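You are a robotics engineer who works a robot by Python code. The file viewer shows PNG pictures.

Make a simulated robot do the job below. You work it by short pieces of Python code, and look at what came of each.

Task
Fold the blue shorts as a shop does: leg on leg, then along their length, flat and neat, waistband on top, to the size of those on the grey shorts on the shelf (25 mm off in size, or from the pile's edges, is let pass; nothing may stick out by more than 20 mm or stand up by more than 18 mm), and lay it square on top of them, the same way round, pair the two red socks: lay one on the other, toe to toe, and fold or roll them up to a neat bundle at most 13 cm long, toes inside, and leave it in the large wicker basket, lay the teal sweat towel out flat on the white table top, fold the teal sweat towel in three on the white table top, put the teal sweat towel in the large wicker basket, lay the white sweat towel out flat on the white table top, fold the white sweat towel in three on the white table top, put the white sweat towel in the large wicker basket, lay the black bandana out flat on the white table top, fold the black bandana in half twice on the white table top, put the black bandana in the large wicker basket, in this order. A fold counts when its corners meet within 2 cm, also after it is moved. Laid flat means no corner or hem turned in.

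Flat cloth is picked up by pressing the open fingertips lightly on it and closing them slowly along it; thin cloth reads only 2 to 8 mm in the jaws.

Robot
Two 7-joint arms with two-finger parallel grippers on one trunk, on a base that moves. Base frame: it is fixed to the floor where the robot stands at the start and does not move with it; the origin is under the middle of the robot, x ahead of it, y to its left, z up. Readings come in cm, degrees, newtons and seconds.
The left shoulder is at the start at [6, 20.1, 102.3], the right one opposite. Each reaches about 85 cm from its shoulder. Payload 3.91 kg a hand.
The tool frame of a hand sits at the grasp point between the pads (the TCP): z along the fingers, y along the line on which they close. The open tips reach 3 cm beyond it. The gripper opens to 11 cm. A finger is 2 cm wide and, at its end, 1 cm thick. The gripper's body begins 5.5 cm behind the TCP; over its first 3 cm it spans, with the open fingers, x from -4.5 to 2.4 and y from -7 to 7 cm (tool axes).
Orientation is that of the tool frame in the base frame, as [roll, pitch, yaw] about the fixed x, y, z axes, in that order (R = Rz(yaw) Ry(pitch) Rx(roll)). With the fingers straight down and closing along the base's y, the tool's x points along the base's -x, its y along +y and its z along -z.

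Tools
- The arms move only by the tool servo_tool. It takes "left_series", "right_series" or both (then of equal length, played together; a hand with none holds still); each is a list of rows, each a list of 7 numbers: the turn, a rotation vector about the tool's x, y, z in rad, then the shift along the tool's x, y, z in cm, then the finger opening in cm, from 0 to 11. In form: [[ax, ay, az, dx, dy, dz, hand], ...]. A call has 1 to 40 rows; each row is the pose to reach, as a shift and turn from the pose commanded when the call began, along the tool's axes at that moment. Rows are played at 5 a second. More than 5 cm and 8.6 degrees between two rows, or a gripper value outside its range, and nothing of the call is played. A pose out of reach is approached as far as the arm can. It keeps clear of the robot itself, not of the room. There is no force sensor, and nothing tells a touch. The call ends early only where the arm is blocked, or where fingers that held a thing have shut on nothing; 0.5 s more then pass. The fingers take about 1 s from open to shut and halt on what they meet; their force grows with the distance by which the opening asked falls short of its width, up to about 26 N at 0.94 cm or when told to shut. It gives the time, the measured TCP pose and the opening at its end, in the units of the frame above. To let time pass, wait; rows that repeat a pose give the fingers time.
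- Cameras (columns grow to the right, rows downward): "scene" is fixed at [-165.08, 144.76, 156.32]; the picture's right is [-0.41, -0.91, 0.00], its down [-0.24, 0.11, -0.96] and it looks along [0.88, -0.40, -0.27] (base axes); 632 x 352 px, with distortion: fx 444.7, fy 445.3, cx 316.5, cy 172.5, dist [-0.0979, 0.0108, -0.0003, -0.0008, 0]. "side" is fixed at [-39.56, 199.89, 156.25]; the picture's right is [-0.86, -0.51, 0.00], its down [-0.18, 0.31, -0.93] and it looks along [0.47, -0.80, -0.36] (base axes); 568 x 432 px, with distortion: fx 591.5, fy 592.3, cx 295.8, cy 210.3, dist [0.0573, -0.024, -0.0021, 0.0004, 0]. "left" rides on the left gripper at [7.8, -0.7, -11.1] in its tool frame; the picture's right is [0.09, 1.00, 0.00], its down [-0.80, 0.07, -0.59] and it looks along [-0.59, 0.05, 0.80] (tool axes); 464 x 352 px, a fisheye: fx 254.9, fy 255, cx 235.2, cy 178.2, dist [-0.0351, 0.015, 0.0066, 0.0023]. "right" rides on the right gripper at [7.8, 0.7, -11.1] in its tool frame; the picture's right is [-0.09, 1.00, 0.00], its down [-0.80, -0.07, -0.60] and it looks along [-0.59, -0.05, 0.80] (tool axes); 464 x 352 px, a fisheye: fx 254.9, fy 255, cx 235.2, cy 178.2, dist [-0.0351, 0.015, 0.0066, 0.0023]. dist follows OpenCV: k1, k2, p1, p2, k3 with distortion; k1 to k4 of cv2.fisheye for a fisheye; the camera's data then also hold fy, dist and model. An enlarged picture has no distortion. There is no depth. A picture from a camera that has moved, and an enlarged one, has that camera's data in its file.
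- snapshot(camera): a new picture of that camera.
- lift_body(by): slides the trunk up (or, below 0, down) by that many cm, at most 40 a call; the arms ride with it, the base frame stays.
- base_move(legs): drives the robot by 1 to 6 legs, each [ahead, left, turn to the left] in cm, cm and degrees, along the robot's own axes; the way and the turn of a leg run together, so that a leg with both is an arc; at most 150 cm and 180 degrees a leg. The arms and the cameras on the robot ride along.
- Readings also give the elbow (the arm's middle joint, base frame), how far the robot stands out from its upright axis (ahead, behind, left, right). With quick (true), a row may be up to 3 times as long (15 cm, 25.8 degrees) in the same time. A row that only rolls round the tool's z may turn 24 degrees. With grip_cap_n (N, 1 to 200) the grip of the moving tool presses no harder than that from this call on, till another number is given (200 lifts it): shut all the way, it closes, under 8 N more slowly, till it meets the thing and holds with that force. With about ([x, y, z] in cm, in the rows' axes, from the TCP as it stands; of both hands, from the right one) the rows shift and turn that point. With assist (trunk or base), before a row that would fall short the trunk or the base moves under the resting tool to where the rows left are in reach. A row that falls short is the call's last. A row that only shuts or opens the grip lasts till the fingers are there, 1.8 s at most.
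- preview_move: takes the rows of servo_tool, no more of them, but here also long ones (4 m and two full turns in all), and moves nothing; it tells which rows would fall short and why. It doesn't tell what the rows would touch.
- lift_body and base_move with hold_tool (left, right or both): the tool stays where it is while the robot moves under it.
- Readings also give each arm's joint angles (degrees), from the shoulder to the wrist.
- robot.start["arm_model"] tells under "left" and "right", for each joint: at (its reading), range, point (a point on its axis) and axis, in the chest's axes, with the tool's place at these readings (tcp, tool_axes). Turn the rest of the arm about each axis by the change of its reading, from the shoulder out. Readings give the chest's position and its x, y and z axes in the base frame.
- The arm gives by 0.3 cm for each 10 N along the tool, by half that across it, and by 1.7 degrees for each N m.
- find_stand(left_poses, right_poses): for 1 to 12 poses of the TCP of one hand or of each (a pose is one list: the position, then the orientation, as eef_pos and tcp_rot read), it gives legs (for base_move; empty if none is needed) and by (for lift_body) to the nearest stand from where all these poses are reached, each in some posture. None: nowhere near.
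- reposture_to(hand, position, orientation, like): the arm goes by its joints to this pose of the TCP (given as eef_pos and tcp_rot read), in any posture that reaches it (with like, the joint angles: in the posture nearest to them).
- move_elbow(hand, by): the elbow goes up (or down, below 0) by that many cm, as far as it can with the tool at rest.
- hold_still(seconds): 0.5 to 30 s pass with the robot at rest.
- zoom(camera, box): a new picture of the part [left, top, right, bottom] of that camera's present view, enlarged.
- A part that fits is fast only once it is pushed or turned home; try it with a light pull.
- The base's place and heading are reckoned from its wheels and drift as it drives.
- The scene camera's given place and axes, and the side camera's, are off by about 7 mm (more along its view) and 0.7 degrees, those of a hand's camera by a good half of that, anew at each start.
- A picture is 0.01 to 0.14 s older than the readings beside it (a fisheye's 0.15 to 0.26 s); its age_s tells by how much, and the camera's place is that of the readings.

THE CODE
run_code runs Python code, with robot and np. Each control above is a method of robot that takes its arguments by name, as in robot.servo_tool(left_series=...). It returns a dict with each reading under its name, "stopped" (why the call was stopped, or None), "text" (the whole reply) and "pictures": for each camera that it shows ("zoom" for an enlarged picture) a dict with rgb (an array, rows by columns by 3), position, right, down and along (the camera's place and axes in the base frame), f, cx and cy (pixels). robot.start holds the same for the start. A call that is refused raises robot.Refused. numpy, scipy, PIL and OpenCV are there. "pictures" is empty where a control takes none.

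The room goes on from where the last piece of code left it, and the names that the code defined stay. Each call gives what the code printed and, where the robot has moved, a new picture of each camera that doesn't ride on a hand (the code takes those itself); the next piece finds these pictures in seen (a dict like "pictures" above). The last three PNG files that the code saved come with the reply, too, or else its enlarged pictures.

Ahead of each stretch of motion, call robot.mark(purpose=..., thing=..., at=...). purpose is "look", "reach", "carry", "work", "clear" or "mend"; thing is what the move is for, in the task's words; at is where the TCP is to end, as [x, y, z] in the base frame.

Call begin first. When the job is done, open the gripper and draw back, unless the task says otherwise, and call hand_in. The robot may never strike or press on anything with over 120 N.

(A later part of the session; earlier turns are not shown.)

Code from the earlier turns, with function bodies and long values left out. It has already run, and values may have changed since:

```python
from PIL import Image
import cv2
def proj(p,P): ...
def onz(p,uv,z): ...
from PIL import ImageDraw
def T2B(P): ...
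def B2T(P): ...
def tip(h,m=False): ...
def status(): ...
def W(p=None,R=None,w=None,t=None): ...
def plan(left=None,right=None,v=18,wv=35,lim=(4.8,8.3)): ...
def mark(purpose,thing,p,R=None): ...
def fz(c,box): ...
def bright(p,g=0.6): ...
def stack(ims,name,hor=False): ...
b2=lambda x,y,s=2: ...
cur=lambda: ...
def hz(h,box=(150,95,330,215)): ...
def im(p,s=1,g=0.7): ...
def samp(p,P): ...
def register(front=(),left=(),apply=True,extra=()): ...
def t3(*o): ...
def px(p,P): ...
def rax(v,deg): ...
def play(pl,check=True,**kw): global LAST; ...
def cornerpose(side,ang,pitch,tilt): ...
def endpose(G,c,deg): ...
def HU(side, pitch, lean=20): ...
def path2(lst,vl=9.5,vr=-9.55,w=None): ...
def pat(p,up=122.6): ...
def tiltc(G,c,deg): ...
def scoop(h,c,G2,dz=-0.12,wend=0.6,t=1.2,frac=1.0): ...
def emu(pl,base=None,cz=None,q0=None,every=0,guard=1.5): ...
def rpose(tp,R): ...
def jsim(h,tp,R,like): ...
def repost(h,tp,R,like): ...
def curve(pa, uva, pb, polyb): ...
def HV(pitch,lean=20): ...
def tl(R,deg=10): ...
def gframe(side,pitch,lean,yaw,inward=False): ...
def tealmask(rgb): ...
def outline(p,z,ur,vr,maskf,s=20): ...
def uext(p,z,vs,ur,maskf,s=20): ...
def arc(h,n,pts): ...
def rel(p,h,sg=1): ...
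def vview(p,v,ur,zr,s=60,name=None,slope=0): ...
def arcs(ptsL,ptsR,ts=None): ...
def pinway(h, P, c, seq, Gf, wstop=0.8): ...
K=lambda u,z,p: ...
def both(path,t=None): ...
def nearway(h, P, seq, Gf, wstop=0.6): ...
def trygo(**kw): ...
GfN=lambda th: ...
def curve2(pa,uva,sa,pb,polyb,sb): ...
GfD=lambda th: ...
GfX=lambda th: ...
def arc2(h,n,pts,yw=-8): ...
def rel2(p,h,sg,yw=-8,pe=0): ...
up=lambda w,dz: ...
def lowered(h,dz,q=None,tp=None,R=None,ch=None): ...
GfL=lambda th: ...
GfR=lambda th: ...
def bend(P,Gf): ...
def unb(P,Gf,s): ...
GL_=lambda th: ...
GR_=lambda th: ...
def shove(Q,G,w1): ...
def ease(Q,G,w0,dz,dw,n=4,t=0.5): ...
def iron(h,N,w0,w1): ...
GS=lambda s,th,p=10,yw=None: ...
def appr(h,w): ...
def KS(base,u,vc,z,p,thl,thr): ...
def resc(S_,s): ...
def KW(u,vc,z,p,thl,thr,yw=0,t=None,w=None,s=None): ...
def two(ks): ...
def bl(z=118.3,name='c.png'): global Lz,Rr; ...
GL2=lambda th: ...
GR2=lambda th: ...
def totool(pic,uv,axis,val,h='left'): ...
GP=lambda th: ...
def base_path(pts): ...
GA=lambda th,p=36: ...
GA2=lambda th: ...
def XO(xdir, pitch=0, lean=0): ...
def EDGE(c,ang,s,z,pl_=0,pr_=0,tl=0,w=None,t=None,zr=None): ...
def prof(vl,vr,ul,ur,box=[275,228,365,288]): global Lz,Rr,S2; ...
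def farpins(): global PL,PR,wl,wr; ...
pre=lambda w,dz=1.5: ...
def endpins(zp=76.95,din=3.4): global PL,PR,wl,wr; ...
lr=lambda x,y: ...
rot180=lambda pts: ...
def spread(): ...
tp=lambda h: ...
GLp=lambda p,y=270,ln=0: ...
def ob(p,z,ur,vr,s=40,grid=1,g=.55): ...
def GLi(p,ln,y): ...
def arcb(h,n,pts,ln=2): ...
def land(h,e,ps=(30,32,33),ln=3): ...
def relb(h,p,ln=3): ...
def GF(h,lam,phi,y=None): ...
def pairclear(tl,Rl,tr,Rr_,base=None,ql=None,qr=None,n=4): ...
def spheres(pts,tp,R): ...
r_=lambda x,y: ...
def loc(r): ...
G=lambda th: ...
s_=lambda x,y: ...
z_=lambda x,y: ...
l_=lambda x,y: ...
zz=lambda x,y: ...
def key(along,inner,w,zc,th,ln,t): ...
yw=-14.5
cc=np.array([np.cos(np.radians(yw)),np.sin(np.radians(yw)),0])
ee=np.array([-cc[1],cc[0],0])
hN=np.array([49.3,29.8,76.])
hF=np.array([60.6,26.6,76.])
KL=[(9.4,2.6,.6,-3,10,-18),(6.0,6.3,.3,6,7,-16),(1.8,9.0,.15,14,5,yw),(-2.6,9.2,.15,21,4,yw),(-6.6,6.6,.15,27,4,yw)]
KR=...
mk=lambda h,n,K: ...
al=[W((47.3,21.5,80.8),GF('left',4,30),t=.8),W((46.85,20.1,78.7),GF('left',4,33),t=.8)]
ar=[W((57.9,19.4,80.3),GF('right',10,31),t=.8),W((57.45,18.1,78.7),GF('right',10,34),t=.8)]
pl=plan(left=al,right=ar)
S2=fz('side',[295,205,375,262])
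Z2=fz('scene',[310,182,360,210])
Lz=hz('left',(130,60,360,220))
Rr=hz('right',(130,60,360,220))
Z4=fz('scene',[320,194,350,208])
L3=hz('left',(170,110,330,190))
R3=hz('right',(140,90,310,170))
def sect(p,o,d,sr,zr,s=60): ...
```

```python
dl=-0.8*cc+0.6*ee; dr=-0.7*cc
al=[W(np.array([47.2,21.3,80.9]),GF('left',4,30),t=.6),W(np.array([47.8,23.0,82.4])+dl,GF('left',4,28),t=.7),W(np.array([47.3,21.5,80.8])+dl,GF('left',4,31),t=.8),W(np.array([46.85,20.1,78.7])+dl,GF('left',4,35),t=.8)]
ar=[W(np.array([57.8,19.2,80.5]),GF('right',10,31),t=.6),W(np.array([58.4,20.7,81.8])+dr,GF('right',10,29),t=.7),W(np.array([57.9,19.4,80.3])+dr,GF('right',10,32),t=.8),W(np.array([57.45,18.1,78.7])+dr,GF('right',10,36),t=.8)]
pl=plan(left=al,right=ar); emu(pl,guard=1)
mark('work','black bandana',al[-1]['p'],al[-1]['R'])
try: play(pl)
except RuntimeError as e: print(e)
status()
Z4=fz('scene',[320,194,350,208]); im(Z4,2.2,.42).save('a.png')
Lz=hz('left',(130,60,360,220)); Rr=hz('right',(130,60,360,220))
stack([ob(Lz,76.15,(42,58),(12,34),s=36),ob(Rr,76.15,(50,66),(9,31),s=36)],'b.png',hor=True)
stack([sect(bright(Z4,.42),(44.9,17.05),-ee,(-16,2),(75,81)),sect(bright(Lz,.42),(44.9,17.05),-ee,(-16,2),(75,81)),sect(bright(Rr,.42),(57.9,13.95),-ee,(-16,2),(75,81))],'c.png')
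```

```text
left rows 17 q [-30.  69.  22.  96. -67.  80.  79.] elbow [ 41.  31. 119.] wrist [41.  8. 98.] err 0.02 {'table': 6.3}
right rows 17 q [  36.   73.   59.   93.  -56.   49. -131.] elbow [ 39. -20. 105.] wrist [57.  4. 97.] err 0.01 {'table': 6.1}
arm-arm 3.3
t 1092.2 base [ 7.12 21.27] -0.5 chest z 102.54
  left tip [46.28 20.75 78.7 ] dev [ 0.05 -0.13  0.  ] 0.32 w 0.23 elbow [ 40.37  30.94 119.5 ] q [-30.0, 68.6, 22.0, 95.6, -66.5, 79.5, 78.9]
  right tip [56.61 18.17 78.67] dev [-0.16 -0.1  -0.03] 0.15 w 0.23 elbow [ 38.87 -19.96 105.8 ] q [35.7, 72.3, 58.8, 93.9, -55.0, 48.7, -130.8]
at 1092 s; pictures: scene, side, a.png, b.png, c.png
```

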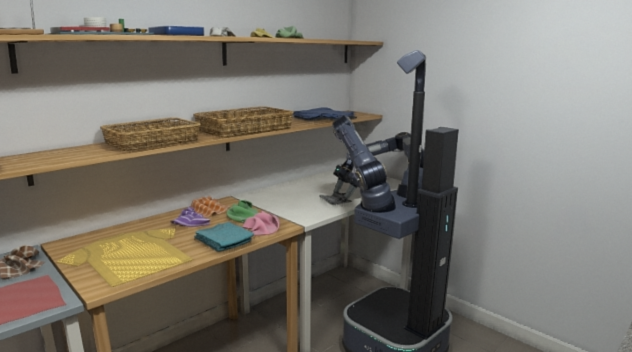

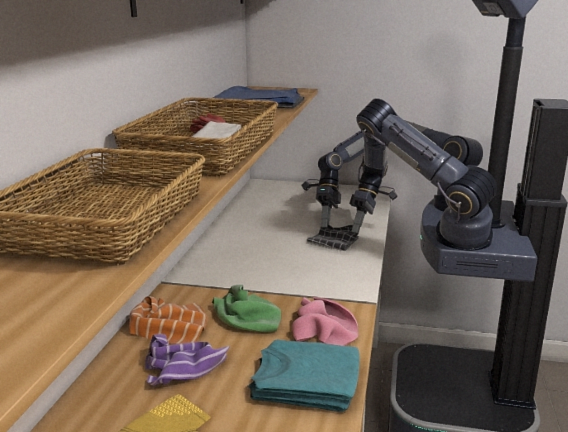

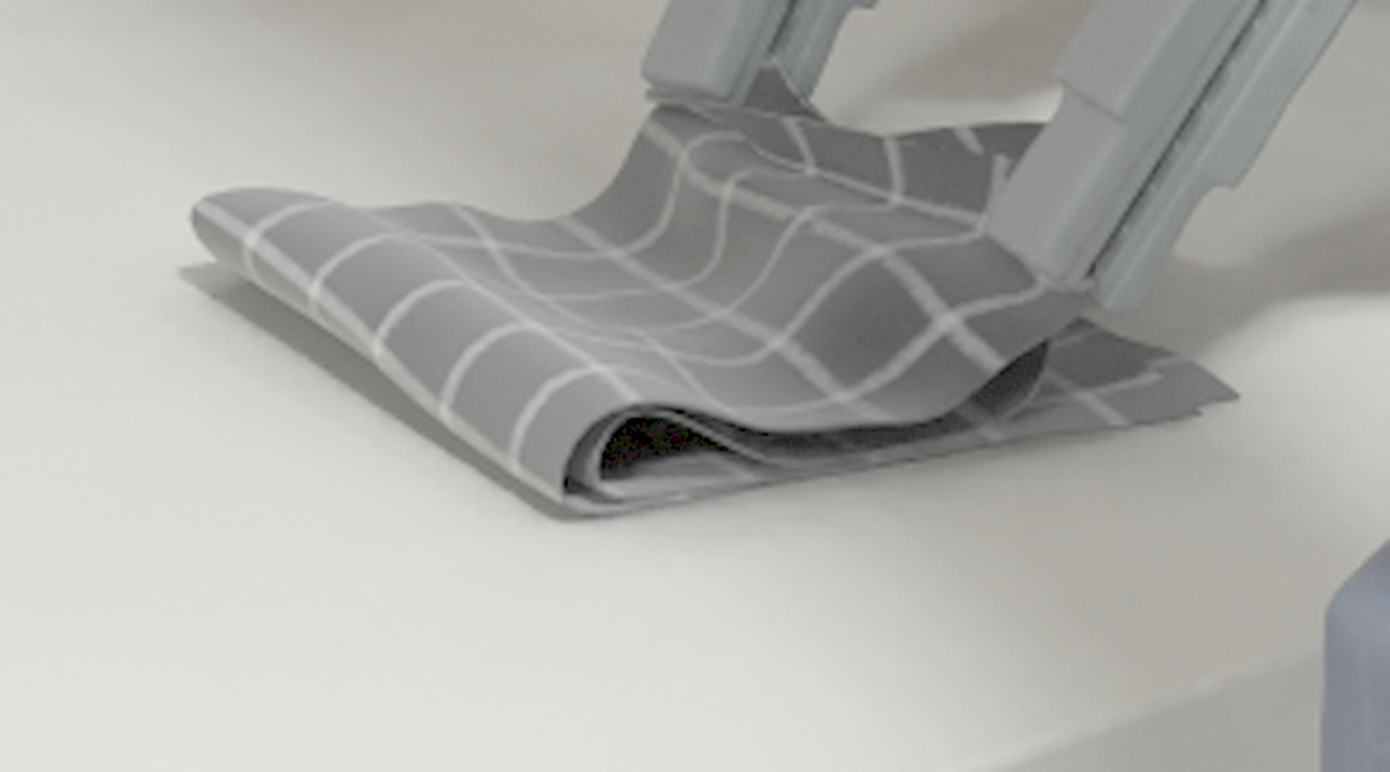

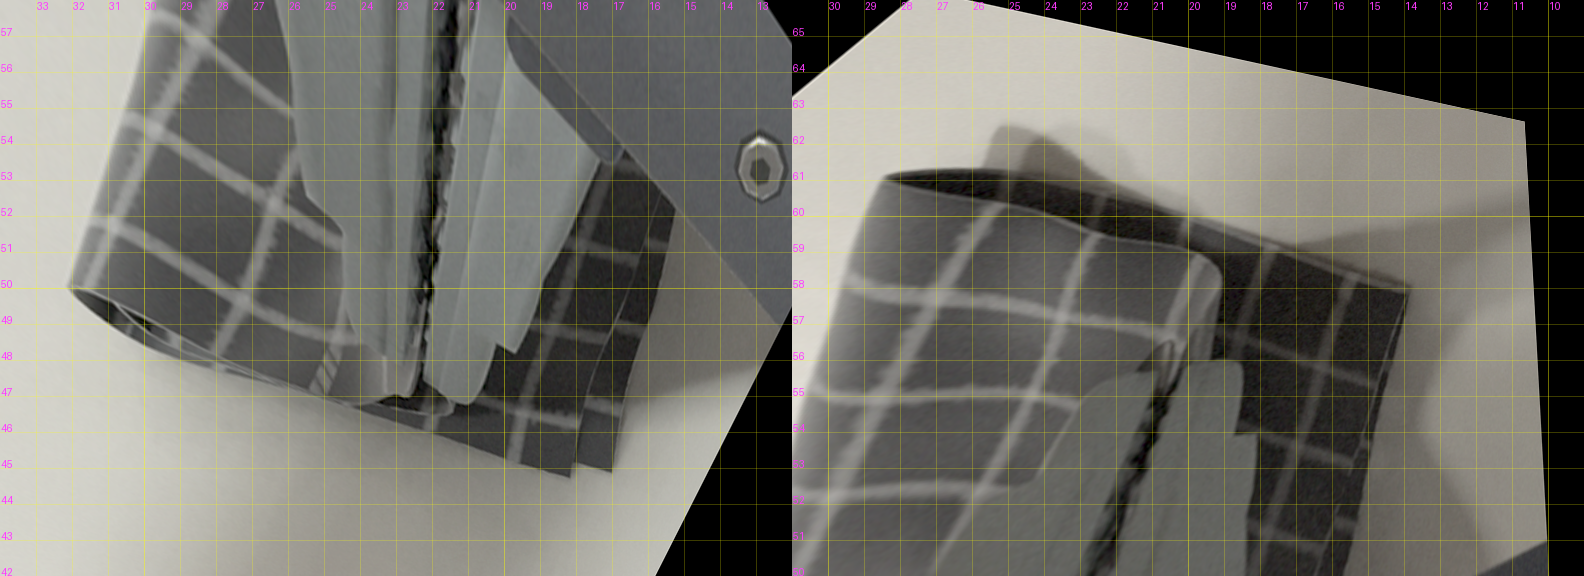

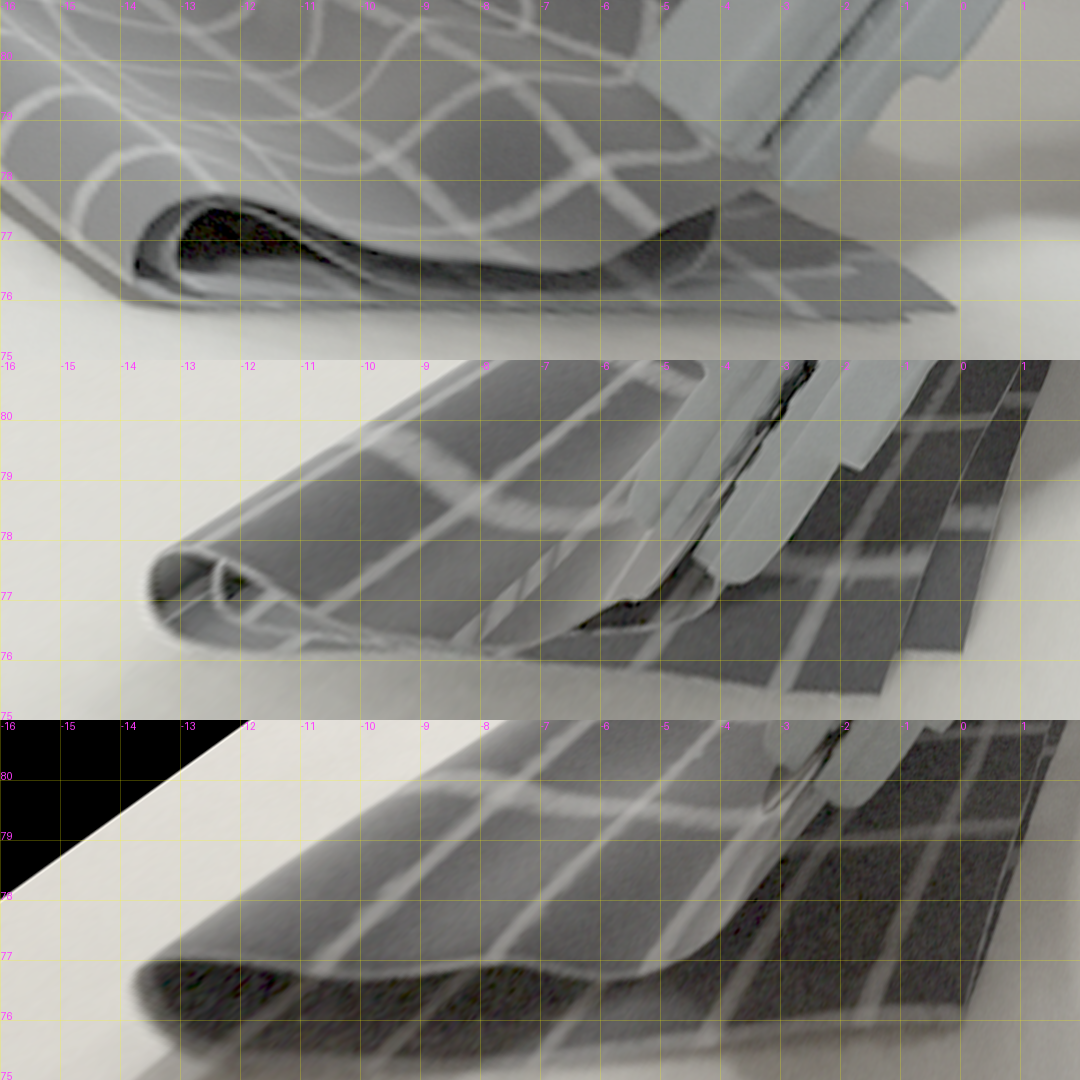

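```python
eL=tip('left')-0.65*ee+[0,0,-1.05]; eR=tip('right')-0.5*ee+[0,0,-1.0]+0.1*cc
def relv(h,p,ln,ph):
    G=lambda a:GF(h,ln,a)
    return [W(p,G(ph),t=.7),W(p-0.1*ee+[0,0,0.55],G(ph-2),2.4,.8),W(p-1.7*ee+[0,0,0.7],G(ph-10),3.6,.7),W(p-1.3*ee+[0,0,3.4],G(ph-24),4.4,.7)]
al=relv('left',eL,5,36); ar=relv('right',eR,10,37)
pl=plan(left=al,right=ar,wv=25); emu(pl,guard=1)
mark('clear','black bandana',al[-1]['p'],al[-1]['R'])
try: play(pl)
except RuntimeError as e: print(e)
status()
S2=fz('side',[295,210,375,262]); Z4=fz('scene',[318,192,352,209]); stack([im(S2,1.4,.45),im(Z4,1.4,.45)],'a.png',hor=True)
Lz=hz('left',(130,60,360,220)); Rr=hz('right',(130,60,360,220))
stack([im(Lz,1.6,.45),im(Rr,1.6,.45)],'b.png',hor=True)
stack([ob(Lz,76.3,(42,58),(12,34),s=36),ob(Rr,76.3,(50,66),(9,31),s=36)],'c.png',hor=True)
```

```text
left rows 17 q [-17.  57.  31. 105. -65.  63.  75.] elbow [ 40.  40. 123.] wrist [ 43.  15. 104.] err 0.04 {'table': 5.1}
right rows 17 q [  20.   64.   52.   88.  -55.   66. -118.] elbow [ 42. -14. 113.] wrist [ 59.  10. 104.] err 0.05 {'shelf': 6.8, 'table': 4.9}
arm-arm 3.4
t 1096.9 base [ 7.12 21.27] -0.5 chest z 102.36
  left tip [45.78 18.89 80.96] dev [ 0.04 -0.1  -0.09] 0.3 w 4.48 elbow [ 40.16  39.58 122.6 ] q [-17.9, 57.1, 30.9, 104.9, -65.0, 63.3, 75.6]
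  right tip [56.35 16.6  80.98] dev [-0.07  0.09 -0.12] 0.34 w 4.46 elbow [ 41.35 -13.74 112.6 ] q [20.3, 64.1, 52.0, 88.0, -55.3, 65.3, -118.0]
at 1097 s; pictures: scene, side, a.png, b.png, c.png
```

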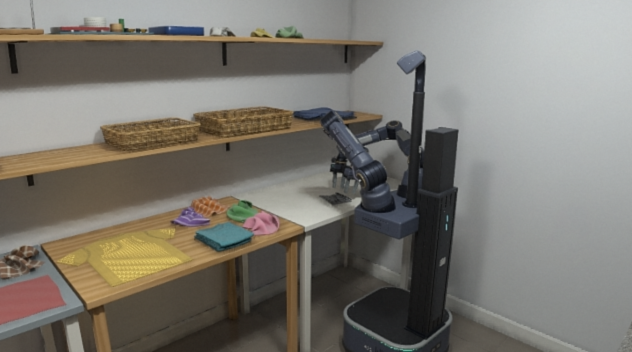

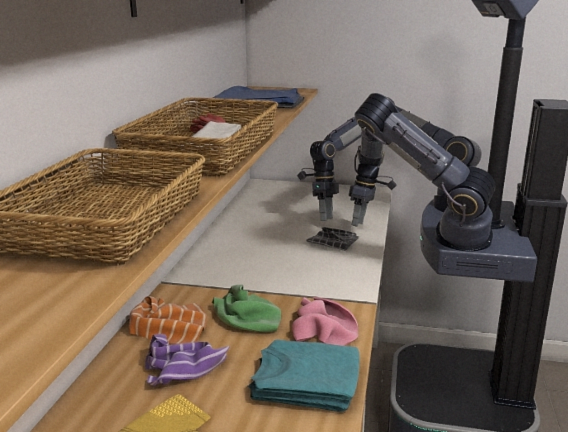

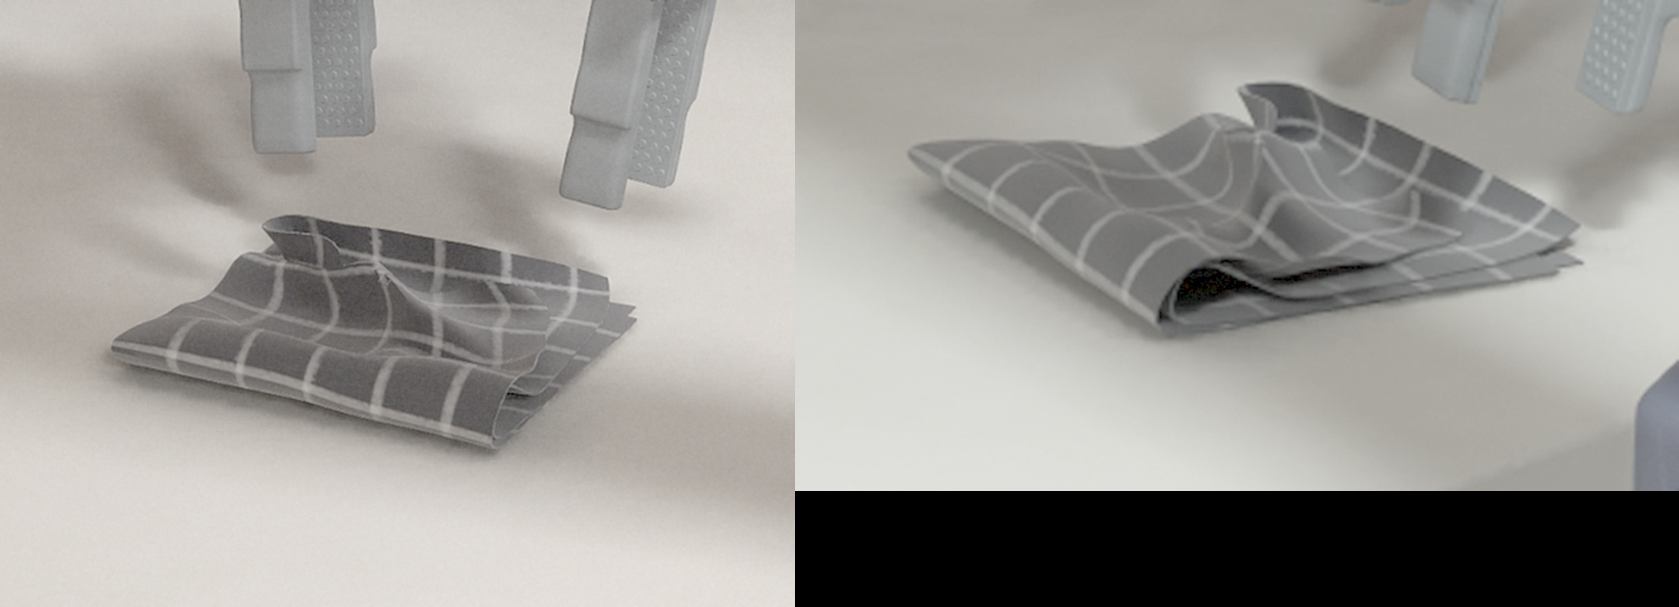

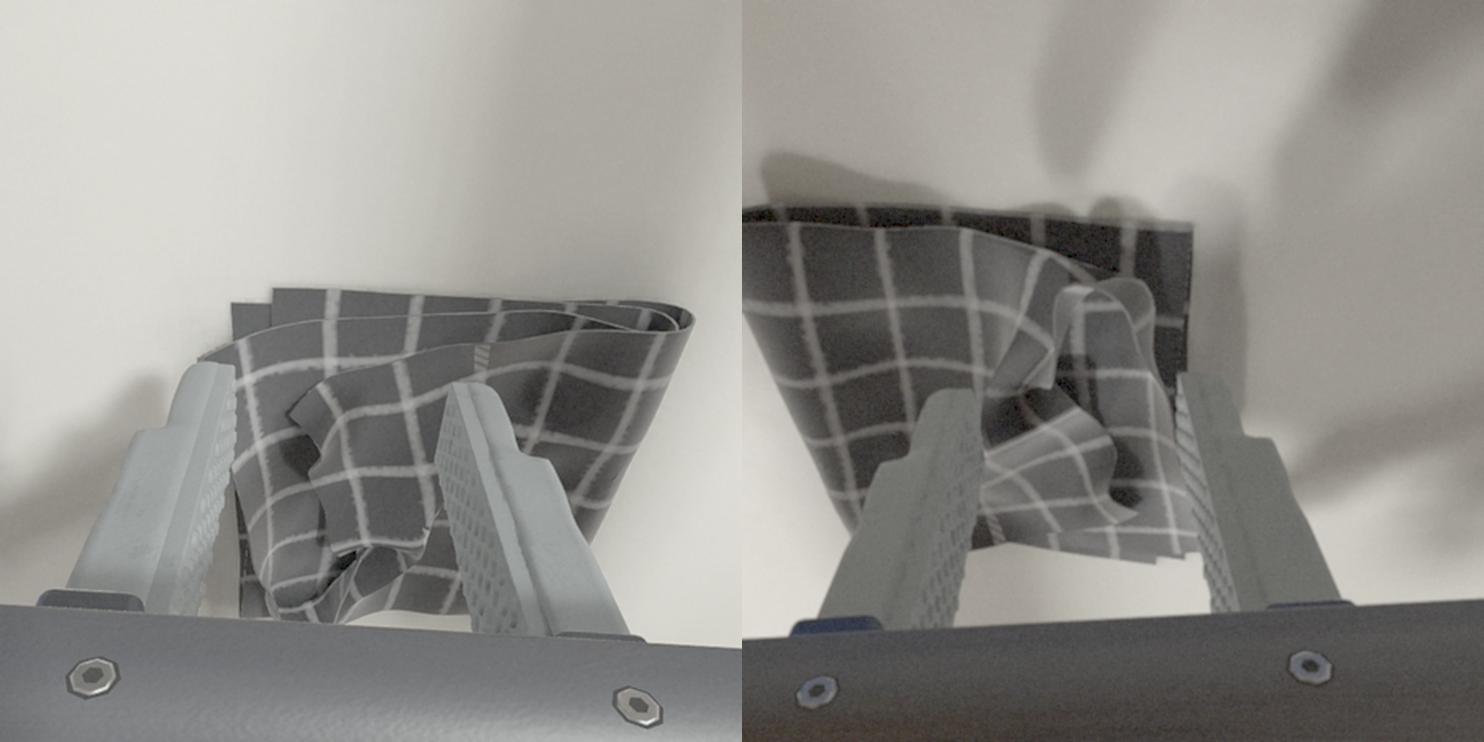

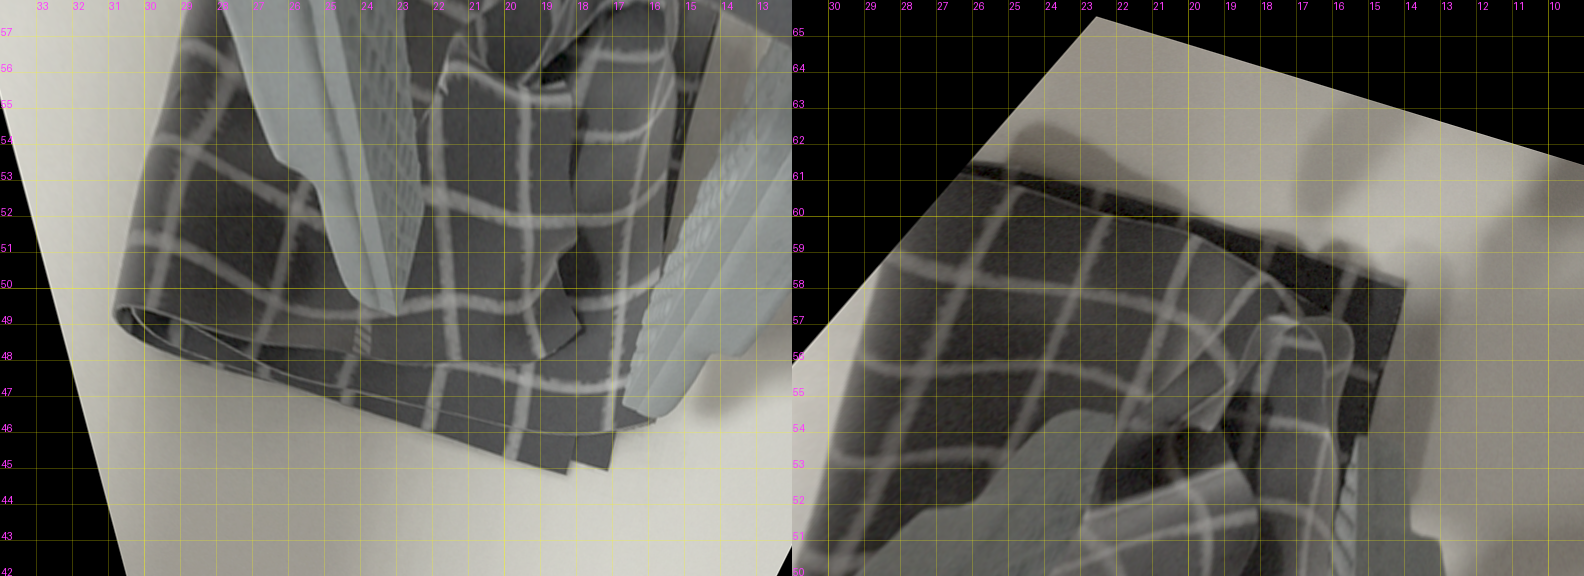

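```python
S3=fz('side',[314,222,350,246]); Z3=fz('scene',[330,191,350,204]); stack([im(S3,1.5,.4),im(Z3,1.5,.4)],'a.png',hor=True)
R3=hz('right',(195,95,295,195)); L3=hz('left',(190,120,290,220)); stack([im(L3,1.6,.4),im(R3,1.6,.4)],'b.png',hor=True)
```

```text
at 1097 s; pictures: a.png, b.png
```

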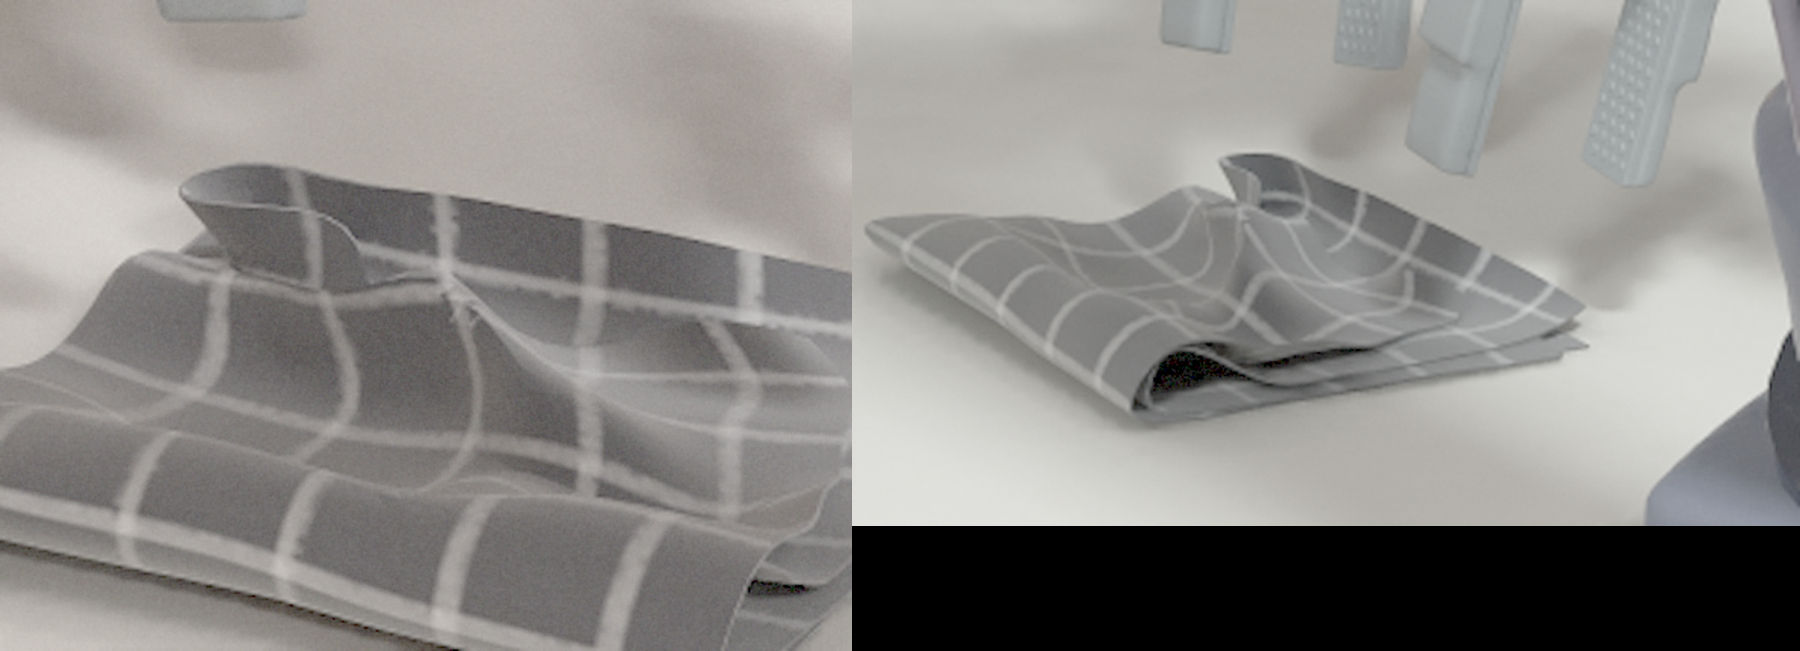

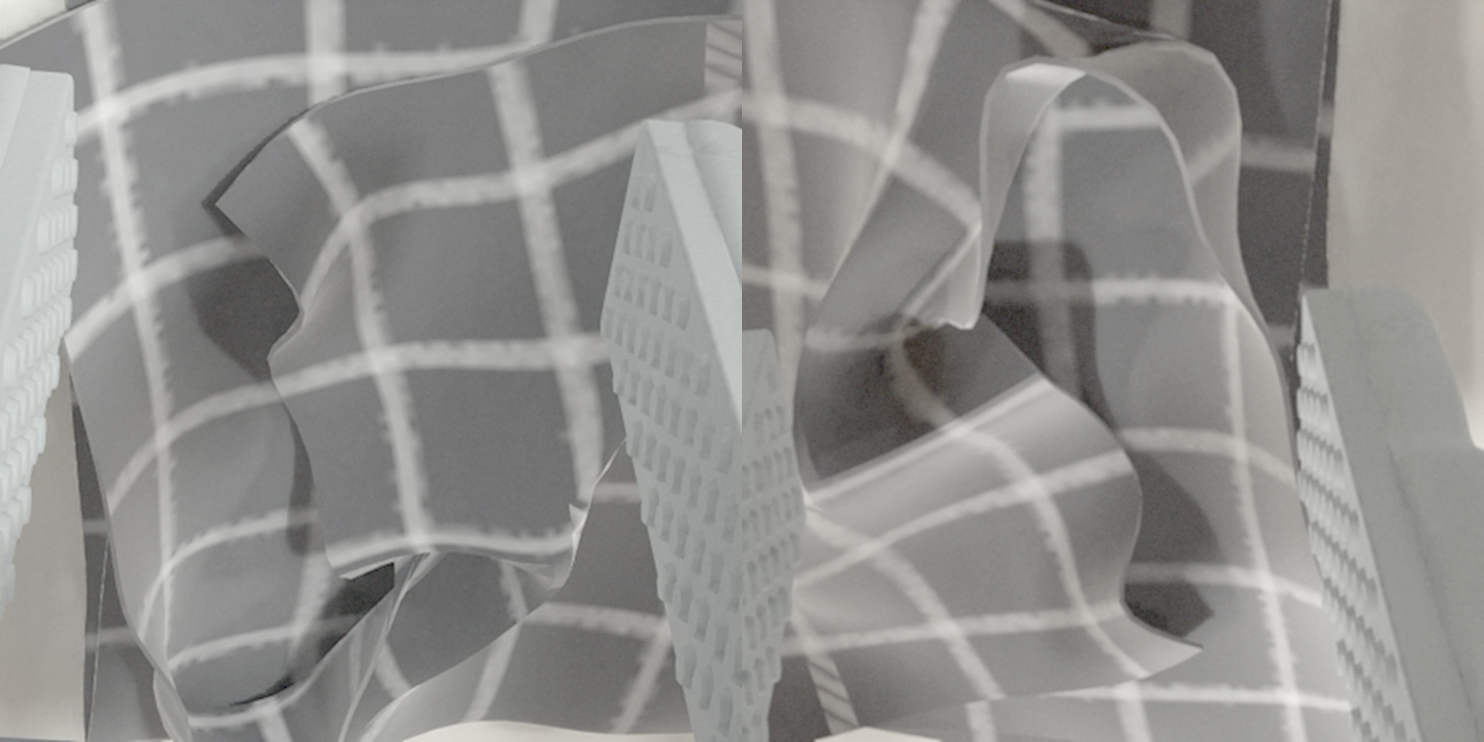

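```python
s_=lambda x,y:(S3,b2(x,y,1.5)); z_=lambda x,y:(Z3,b2(x-852,y,1.5)); l_=lambda x,y:(L3,b2(x,y,1.6)); r_=lambda x,y:(R3,b2(x-742,y,1.6))
O=np.array([44.9,17.1,0])
def L2(r):
    X,e=r; d=X-O; return 'c %.2f s %.2f z %.2f'%(d@cc,-d@ee,X[2]),X,e
print('tip',L2(t3(s_(180,190),z_(1220,160),r_(1020,65))))
print('inner line5 edge',L2(t3(s_(295,170),r_(1195,180),z_(1302,166))))
print('inner line4 edge',L2(t3(s_(440,195),r_(1235,290),z_(1362,192))))
print('outer line5 edge',L2(t3(s_(308,212),r_(980,228))))
print('outer valley',L2(t3(s_(368,283),r_(972,325))))
print('outer line4 edge',L2(t3(r_(1048,380),l_(330,548))))
print('outer line3 edge',L2(t3(r_(1130,460),l_(275,372))))
print('outer line2/1 edge',L2(t3(r_(1125,607),l_(300,315))),L2(t3(z_(1408,272),l_(300,315))))
print('outer corner',L2(t3(r_(1202,648),l_(215,203),z_(1458,315))))
print('outer x11',L2(t3(r_(1090,615),l_(355,215))))
Zb=Z4
print('inner corner',L2(t3(z_(1586,308),(Lz,b2(198,360,1.6)))))
print('2nd corner',L2(t3(z_(1560,360),(Lz,b2(272,288,1.6)))),'bottom',L2(t3(z_(1590,346),(Lz,b2(231,303,1.6)))))
```

```text
tip ('c 12.57 s -3.13 z 77.69', array([57.86, 16.99, 77.69]), [0.1, 0.05, 0.07])
inner line5 edge ('c 11.37 s -1.43 z 77.61', array([56.26, 15.64, 77.61]), [0.05, 0.05, 0.06])
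inner line4 edge ('c 9.48 s -0.91 z 77.28', array([54.3 , 15.61, 77.28]), [0.23, 0.37, 0.15])
outer line5 edge ('c 10.53 s -3.62 z 77.85', array([56.  , 17.97, 77.85]), [0.28, 0.28])
outer valley ('c 9.10 s -4.14 z 77.31', array([54.74, 18.83, 77.31]), [0.02, 0.02])
outer line4 edge ('c 8.43 s -3.30 z 77.35', array([53.89, 18.19, 77.35]), [0.01, 0.01])
outer line3 edge ('c 6.31 s -2.63 z 76.26', array([51.67, 18.07, 76.26]), [0.01, 0.01])
outer line2/1 edge ('c 4.61 s -2.62 z 77.25', array([50.02, 18.49, 77.25]), [0.0, 0.0]) ('c 4.68 s -2.59 z 76.95', array([50.08, 18.44, 76.95]), [0.16, 0.16])
outer corner ('c 3.30 s -1.77 z 76.32', array([48.54, 17.98, 76.32]), [0.24, 0.29, 0.35])
outer x11 ('c 3.69 s -3.30 z 76.61', array([49.3 , 19.37, 76.61]), [0.02, 0.02])
inner corner ('c 1.68 s 0.93 z 76.23', array([46.3 , 15.78, 76.23]), [0.08, 0.08])
2nd corner ('c -0.19 s -1.13 z 75.75', array([45.  , 18.24, 75.75]), [0.09, 0.09]) bottom ('c 0.18 s 0.00 z 75.84', array([45.07, 17.05, 75.84]), [0.12, 0.12])
at 1097 s; pictures: none, as the robot has not moved
```

```python
PK=lambda c,s,z:O+c*cc-s*ee+[0,0,z]
g0=PK(11.9,-2.55,76.95); Rg=GF('right',8,2)
ar=[W(g0+[0,0,1.8],Rg,4.2,.7),W(g0,Rg,4.0,.7)]
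pl=plan(right=ar); emu(pl,guard=1)
mark('mend','black bandana',g0,Rg)
try: play(pl)
except RuntimeError as e: print(e)
status()
S3=fz('side',[310,218,352,248]); Z3=fz('scene',[328,190,350,204]); stack([im(S3,1.5,.4),im(Z3,1.5,.4)],'a.png',hor=True)
R3=hz('right',(175,85,305,215)); im(R3,1.6,.4).save('b.png')
```

```text
right rows 9 q [  12.   69.   44.   82.  -61.   69. -113.] elbow [ 44.  -9. 112.] wrist [ 60.  15. 100.] err 0.05 {'shelf': 6.8}
arm-arm 3.5
t 1099.3 base [ 7.11 21.26] -0.5 chest z 102.48
  left tip [45.8  18.92 80.98] dev [ 0.07 -0.08 -0.07] 0.3 w 4.48 elbow [ 40.16  39.58 122.7 ] q [-17.8, 57.2, 30.8, 104.9, -65.1, 63.2, 75.7]
  right tip [56.94 16.7  76.84] dev [-0.11  0.11 -0.11] 0.13 w 4.16 elbow [ 43.67  -9.18 111.6 ] q [12.1, 69.0, 45.0, 82.8, -61.3, 69.4, -112.0]
at 1099 s; pictures: scene, side, a.png, b.png
```

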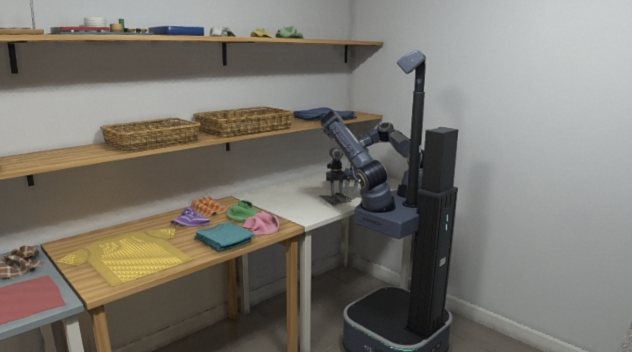

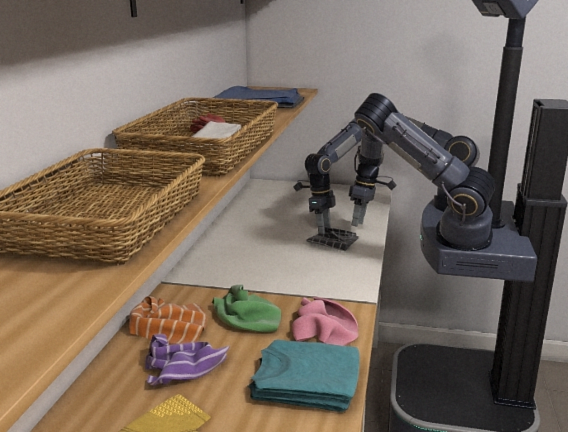

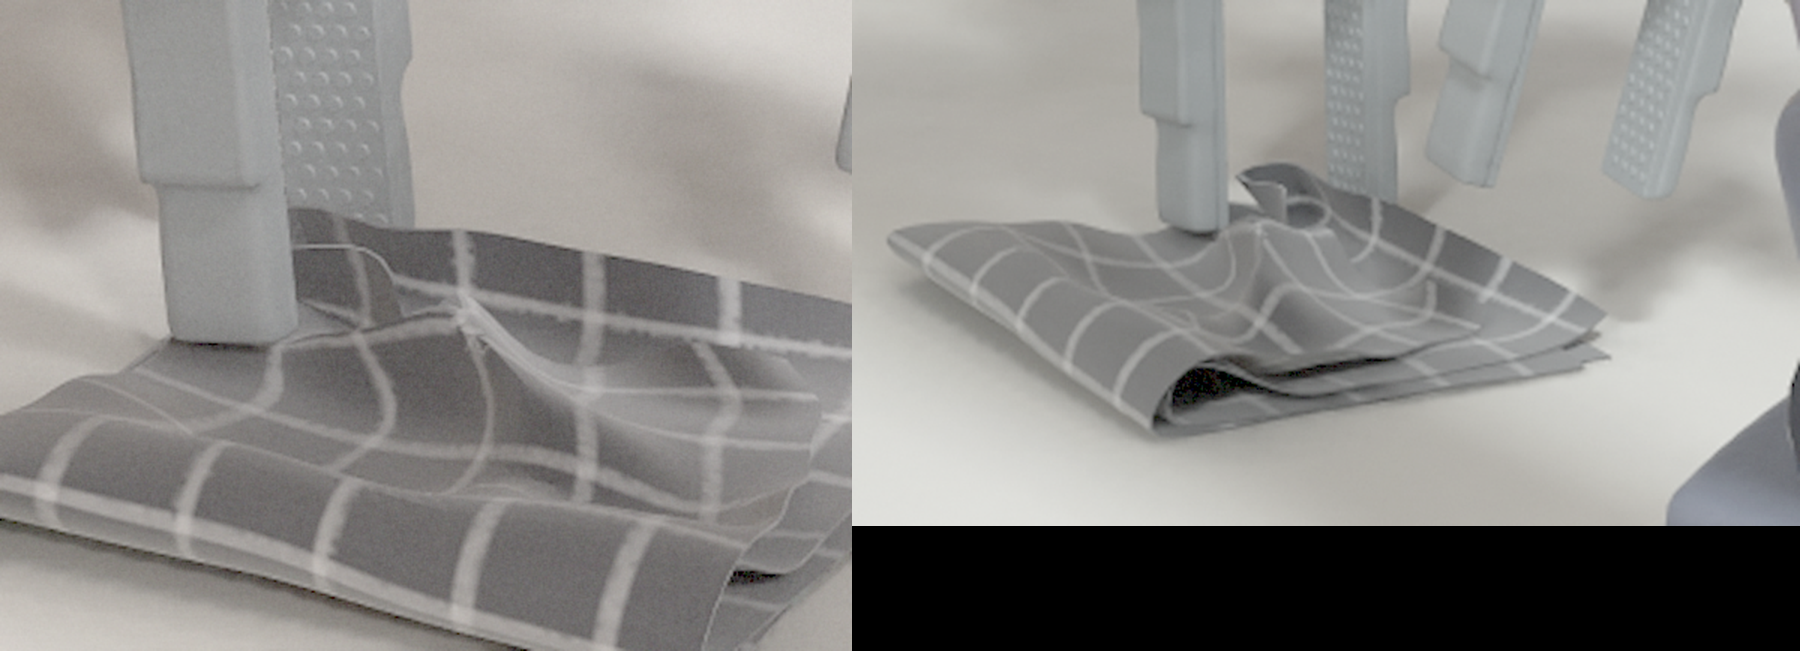

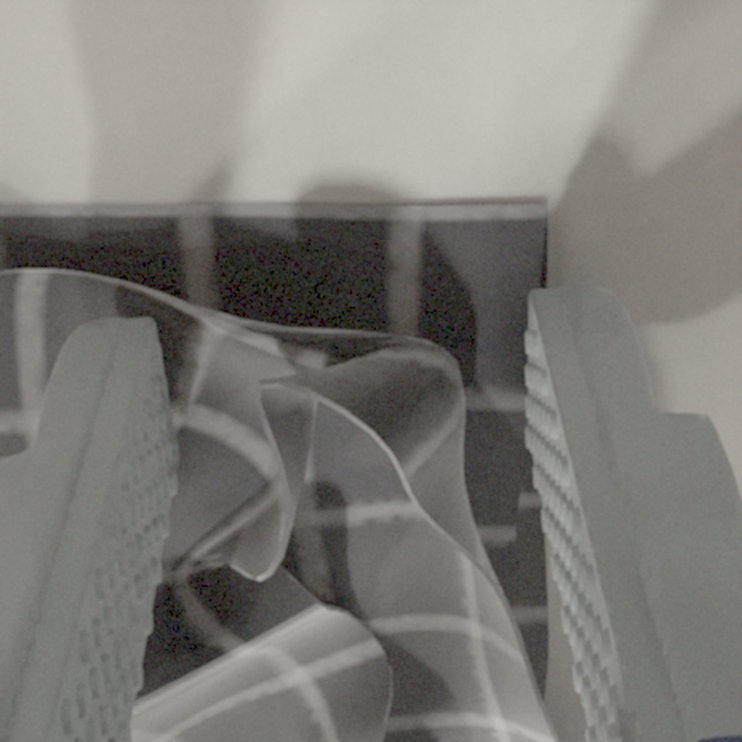

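```python
ar=[W(PK(11.9,-2.1,76.95),Rg,2.6,.6),W(PK(11.9,-1.8,76.95),Rg,1.0,.7),W(PK(11.9,-1.8,76.95),Rg,0,.5),W(PK(11.95,-1.8,77.1),Rg,0,.3),W(PK(12.3,-2.4,79.2),GF('right',8,32),0,1.2)]
pl=plan(right=ar); emu(pl,guard=1)
mark('mend','black bandana',ar[-1]['p'],ar[-1]['R'])
try: play(pl)
except RuntimeError as e: print(e)
status()
S3=fz('side',[300,212,370,258]); Z3=fz('scene',[318,188,352,209]); stack([im(S3,1.5,.42),im(Z3,1.5,.42)],'a.png',hor=True)
Lz=hz('left',(130,60,360,220)); Rr=hz('right',(130,60,360,220)); stack([im(Lz,1.6,.42),im(Rr,1.6,.42)],'b.png',hor=True)
```

```text
right rows 19 q [  35.   70.   58.   93.  -56.   51. -128.] elbow [ 39. -20. 107.] wrist [57.  4. 99.] err 0.05 {'table': 7.3}
arm-arm 3.6
t 1109.2 base [ 7.12 21.27] -0.5 chest z 102.48
  left tip [45.8  18.89 80.99] dev [ 0.07 -0.1  -0.06] 0.3 w 4.48 elbow [ 40.16  39.58 122.7 ] q [-17.8, 57.2, 30.8, 104.9, -65.1, 63.2, 75.7]
  right tip [57.33 16.4  79.12] dev [-0.08  0.06 -0.08] 0.27 w 0.17 elbow [ 38.69 -19.89 107.6 ] q [35.0, 69.1, 57.7, 93.7, -55.6, 49.9, -129.0]
at 1109 s; pictures: scene, side, a.png, b.png
```

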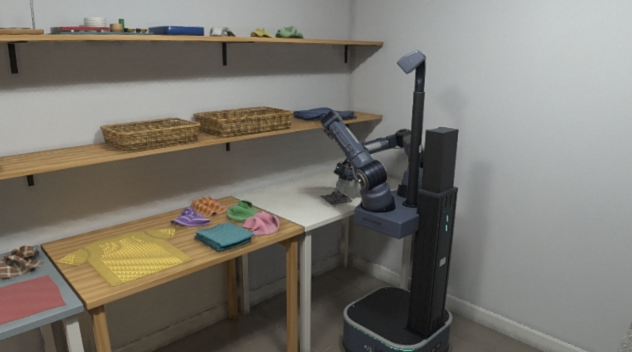

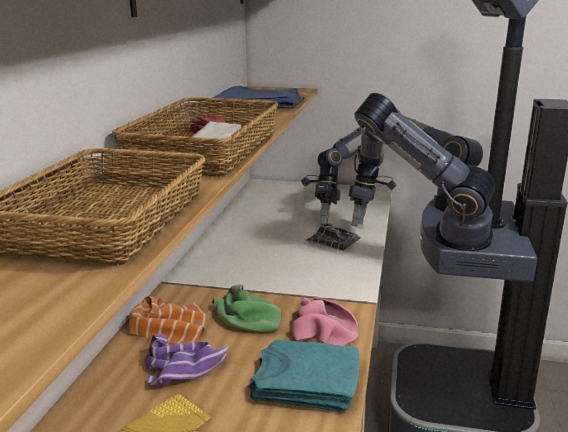

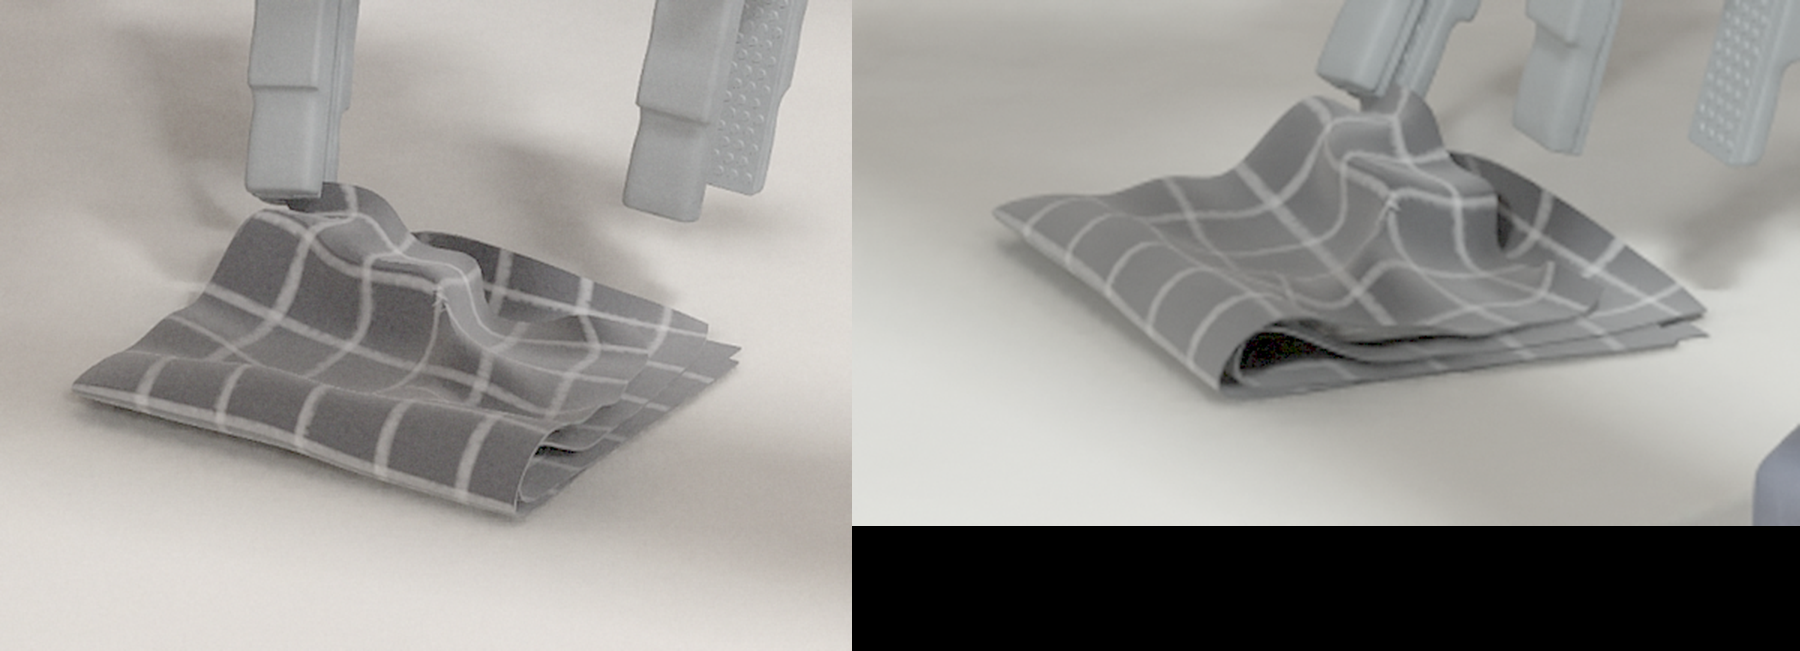

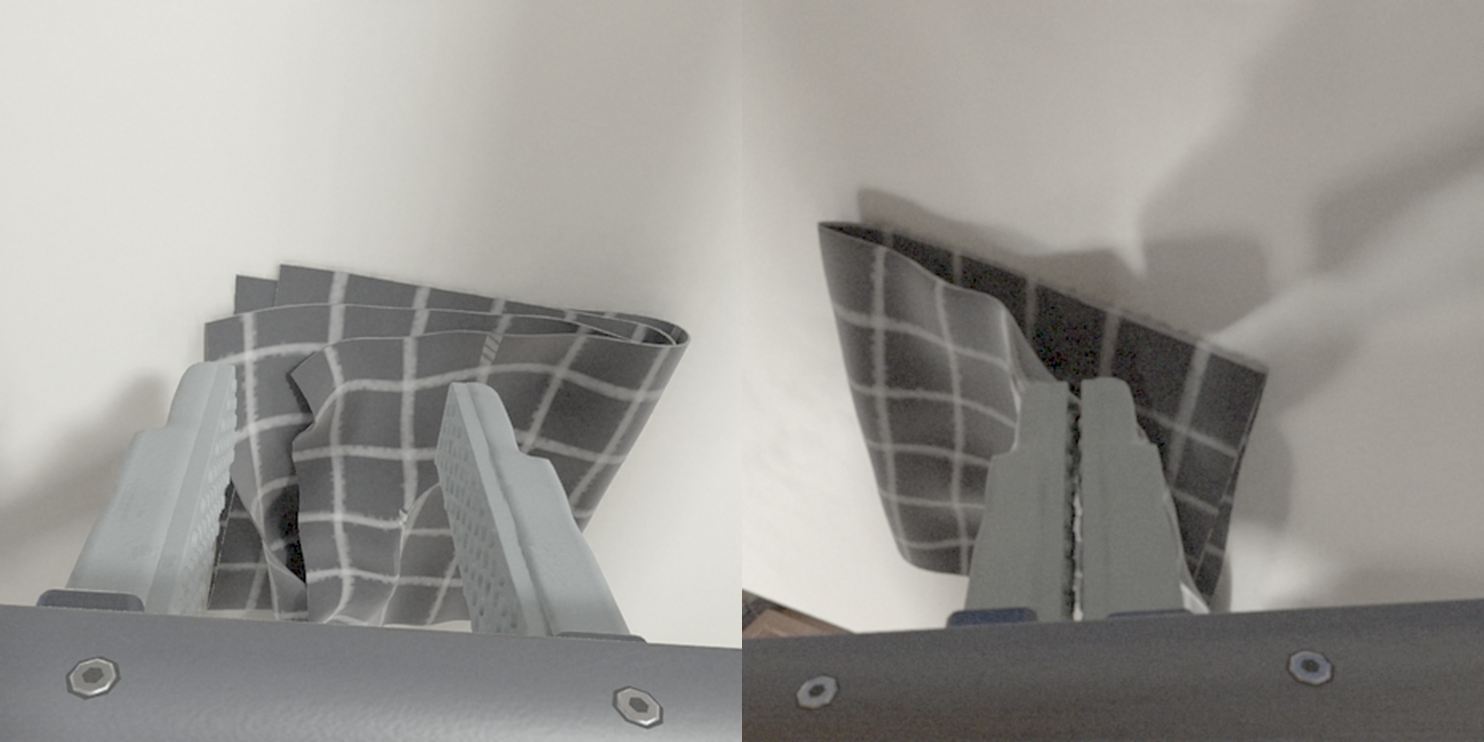

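```python
s_=lambda x,y:(S3,b2(x,y,1.5)); z_=lambda x,y:(Z3,b2(x-852,y,1.5)); l_=lambda x,y:(Lz,b2(x,y,1.6)); r_=lambda x,y:(Rr,b2(x-742,y,1.6))
pz=lambda p,z:B2T(onz(p[0],np.array([p[1]]),z))[0]
Cb=t3(z_(1712,337),l_(236,276),s_(741,349)); C2=t3(z_(1678,344),l_(279,264),s_(738,362)); Ci=t3(z_(1706,315),l_(204,322),s_(708,325)); Co=t3(z_(1594,308),l_(291,375))
Cf=pz(r_(1267,375),76.0); Ff=t3(r_(818,222),s_(72,388),z_(992,211)); Fn=t3(l_(689,335),z_(1220,392))
print(Cb,C2,Ci,Co,Cf,Ff,Fn,sep='\n')
stack([ob(Lz,76.0,(41,59),(12,35),s=34),ob(Rr,76.0,(48,66),(9,32),s=34)],'c.png',hor=True)
R3=hz('right',(190,110,290,200)); Z5=fz('scene',[332,188,350,200]); stack([im(R3,1.4,.4),im(Z5,1.5,.4)],'b.png',hor=True)
```

```text
(array([44.29, 17.4 , 75.83]), [0.13, 0.2, 0.09])
(array([44.27, 18.61, 75.93]), [0.08, 0.14, 0.09])
(array([45.33, 16.29, 75.93]), [0.12, 0.15, 0.12])
(array([47.65, 18.17, 75.94]), [0.16, 0.16])
[56.63 13.05 76.  ]
(array([61.75, 25.61, 76.74]), [0.2, 0.12, 0.09])
(array([49.22, 30.39, 76.47]), [0.38, 0.38])
at 1109 s; pictures: c.png, b.png
```

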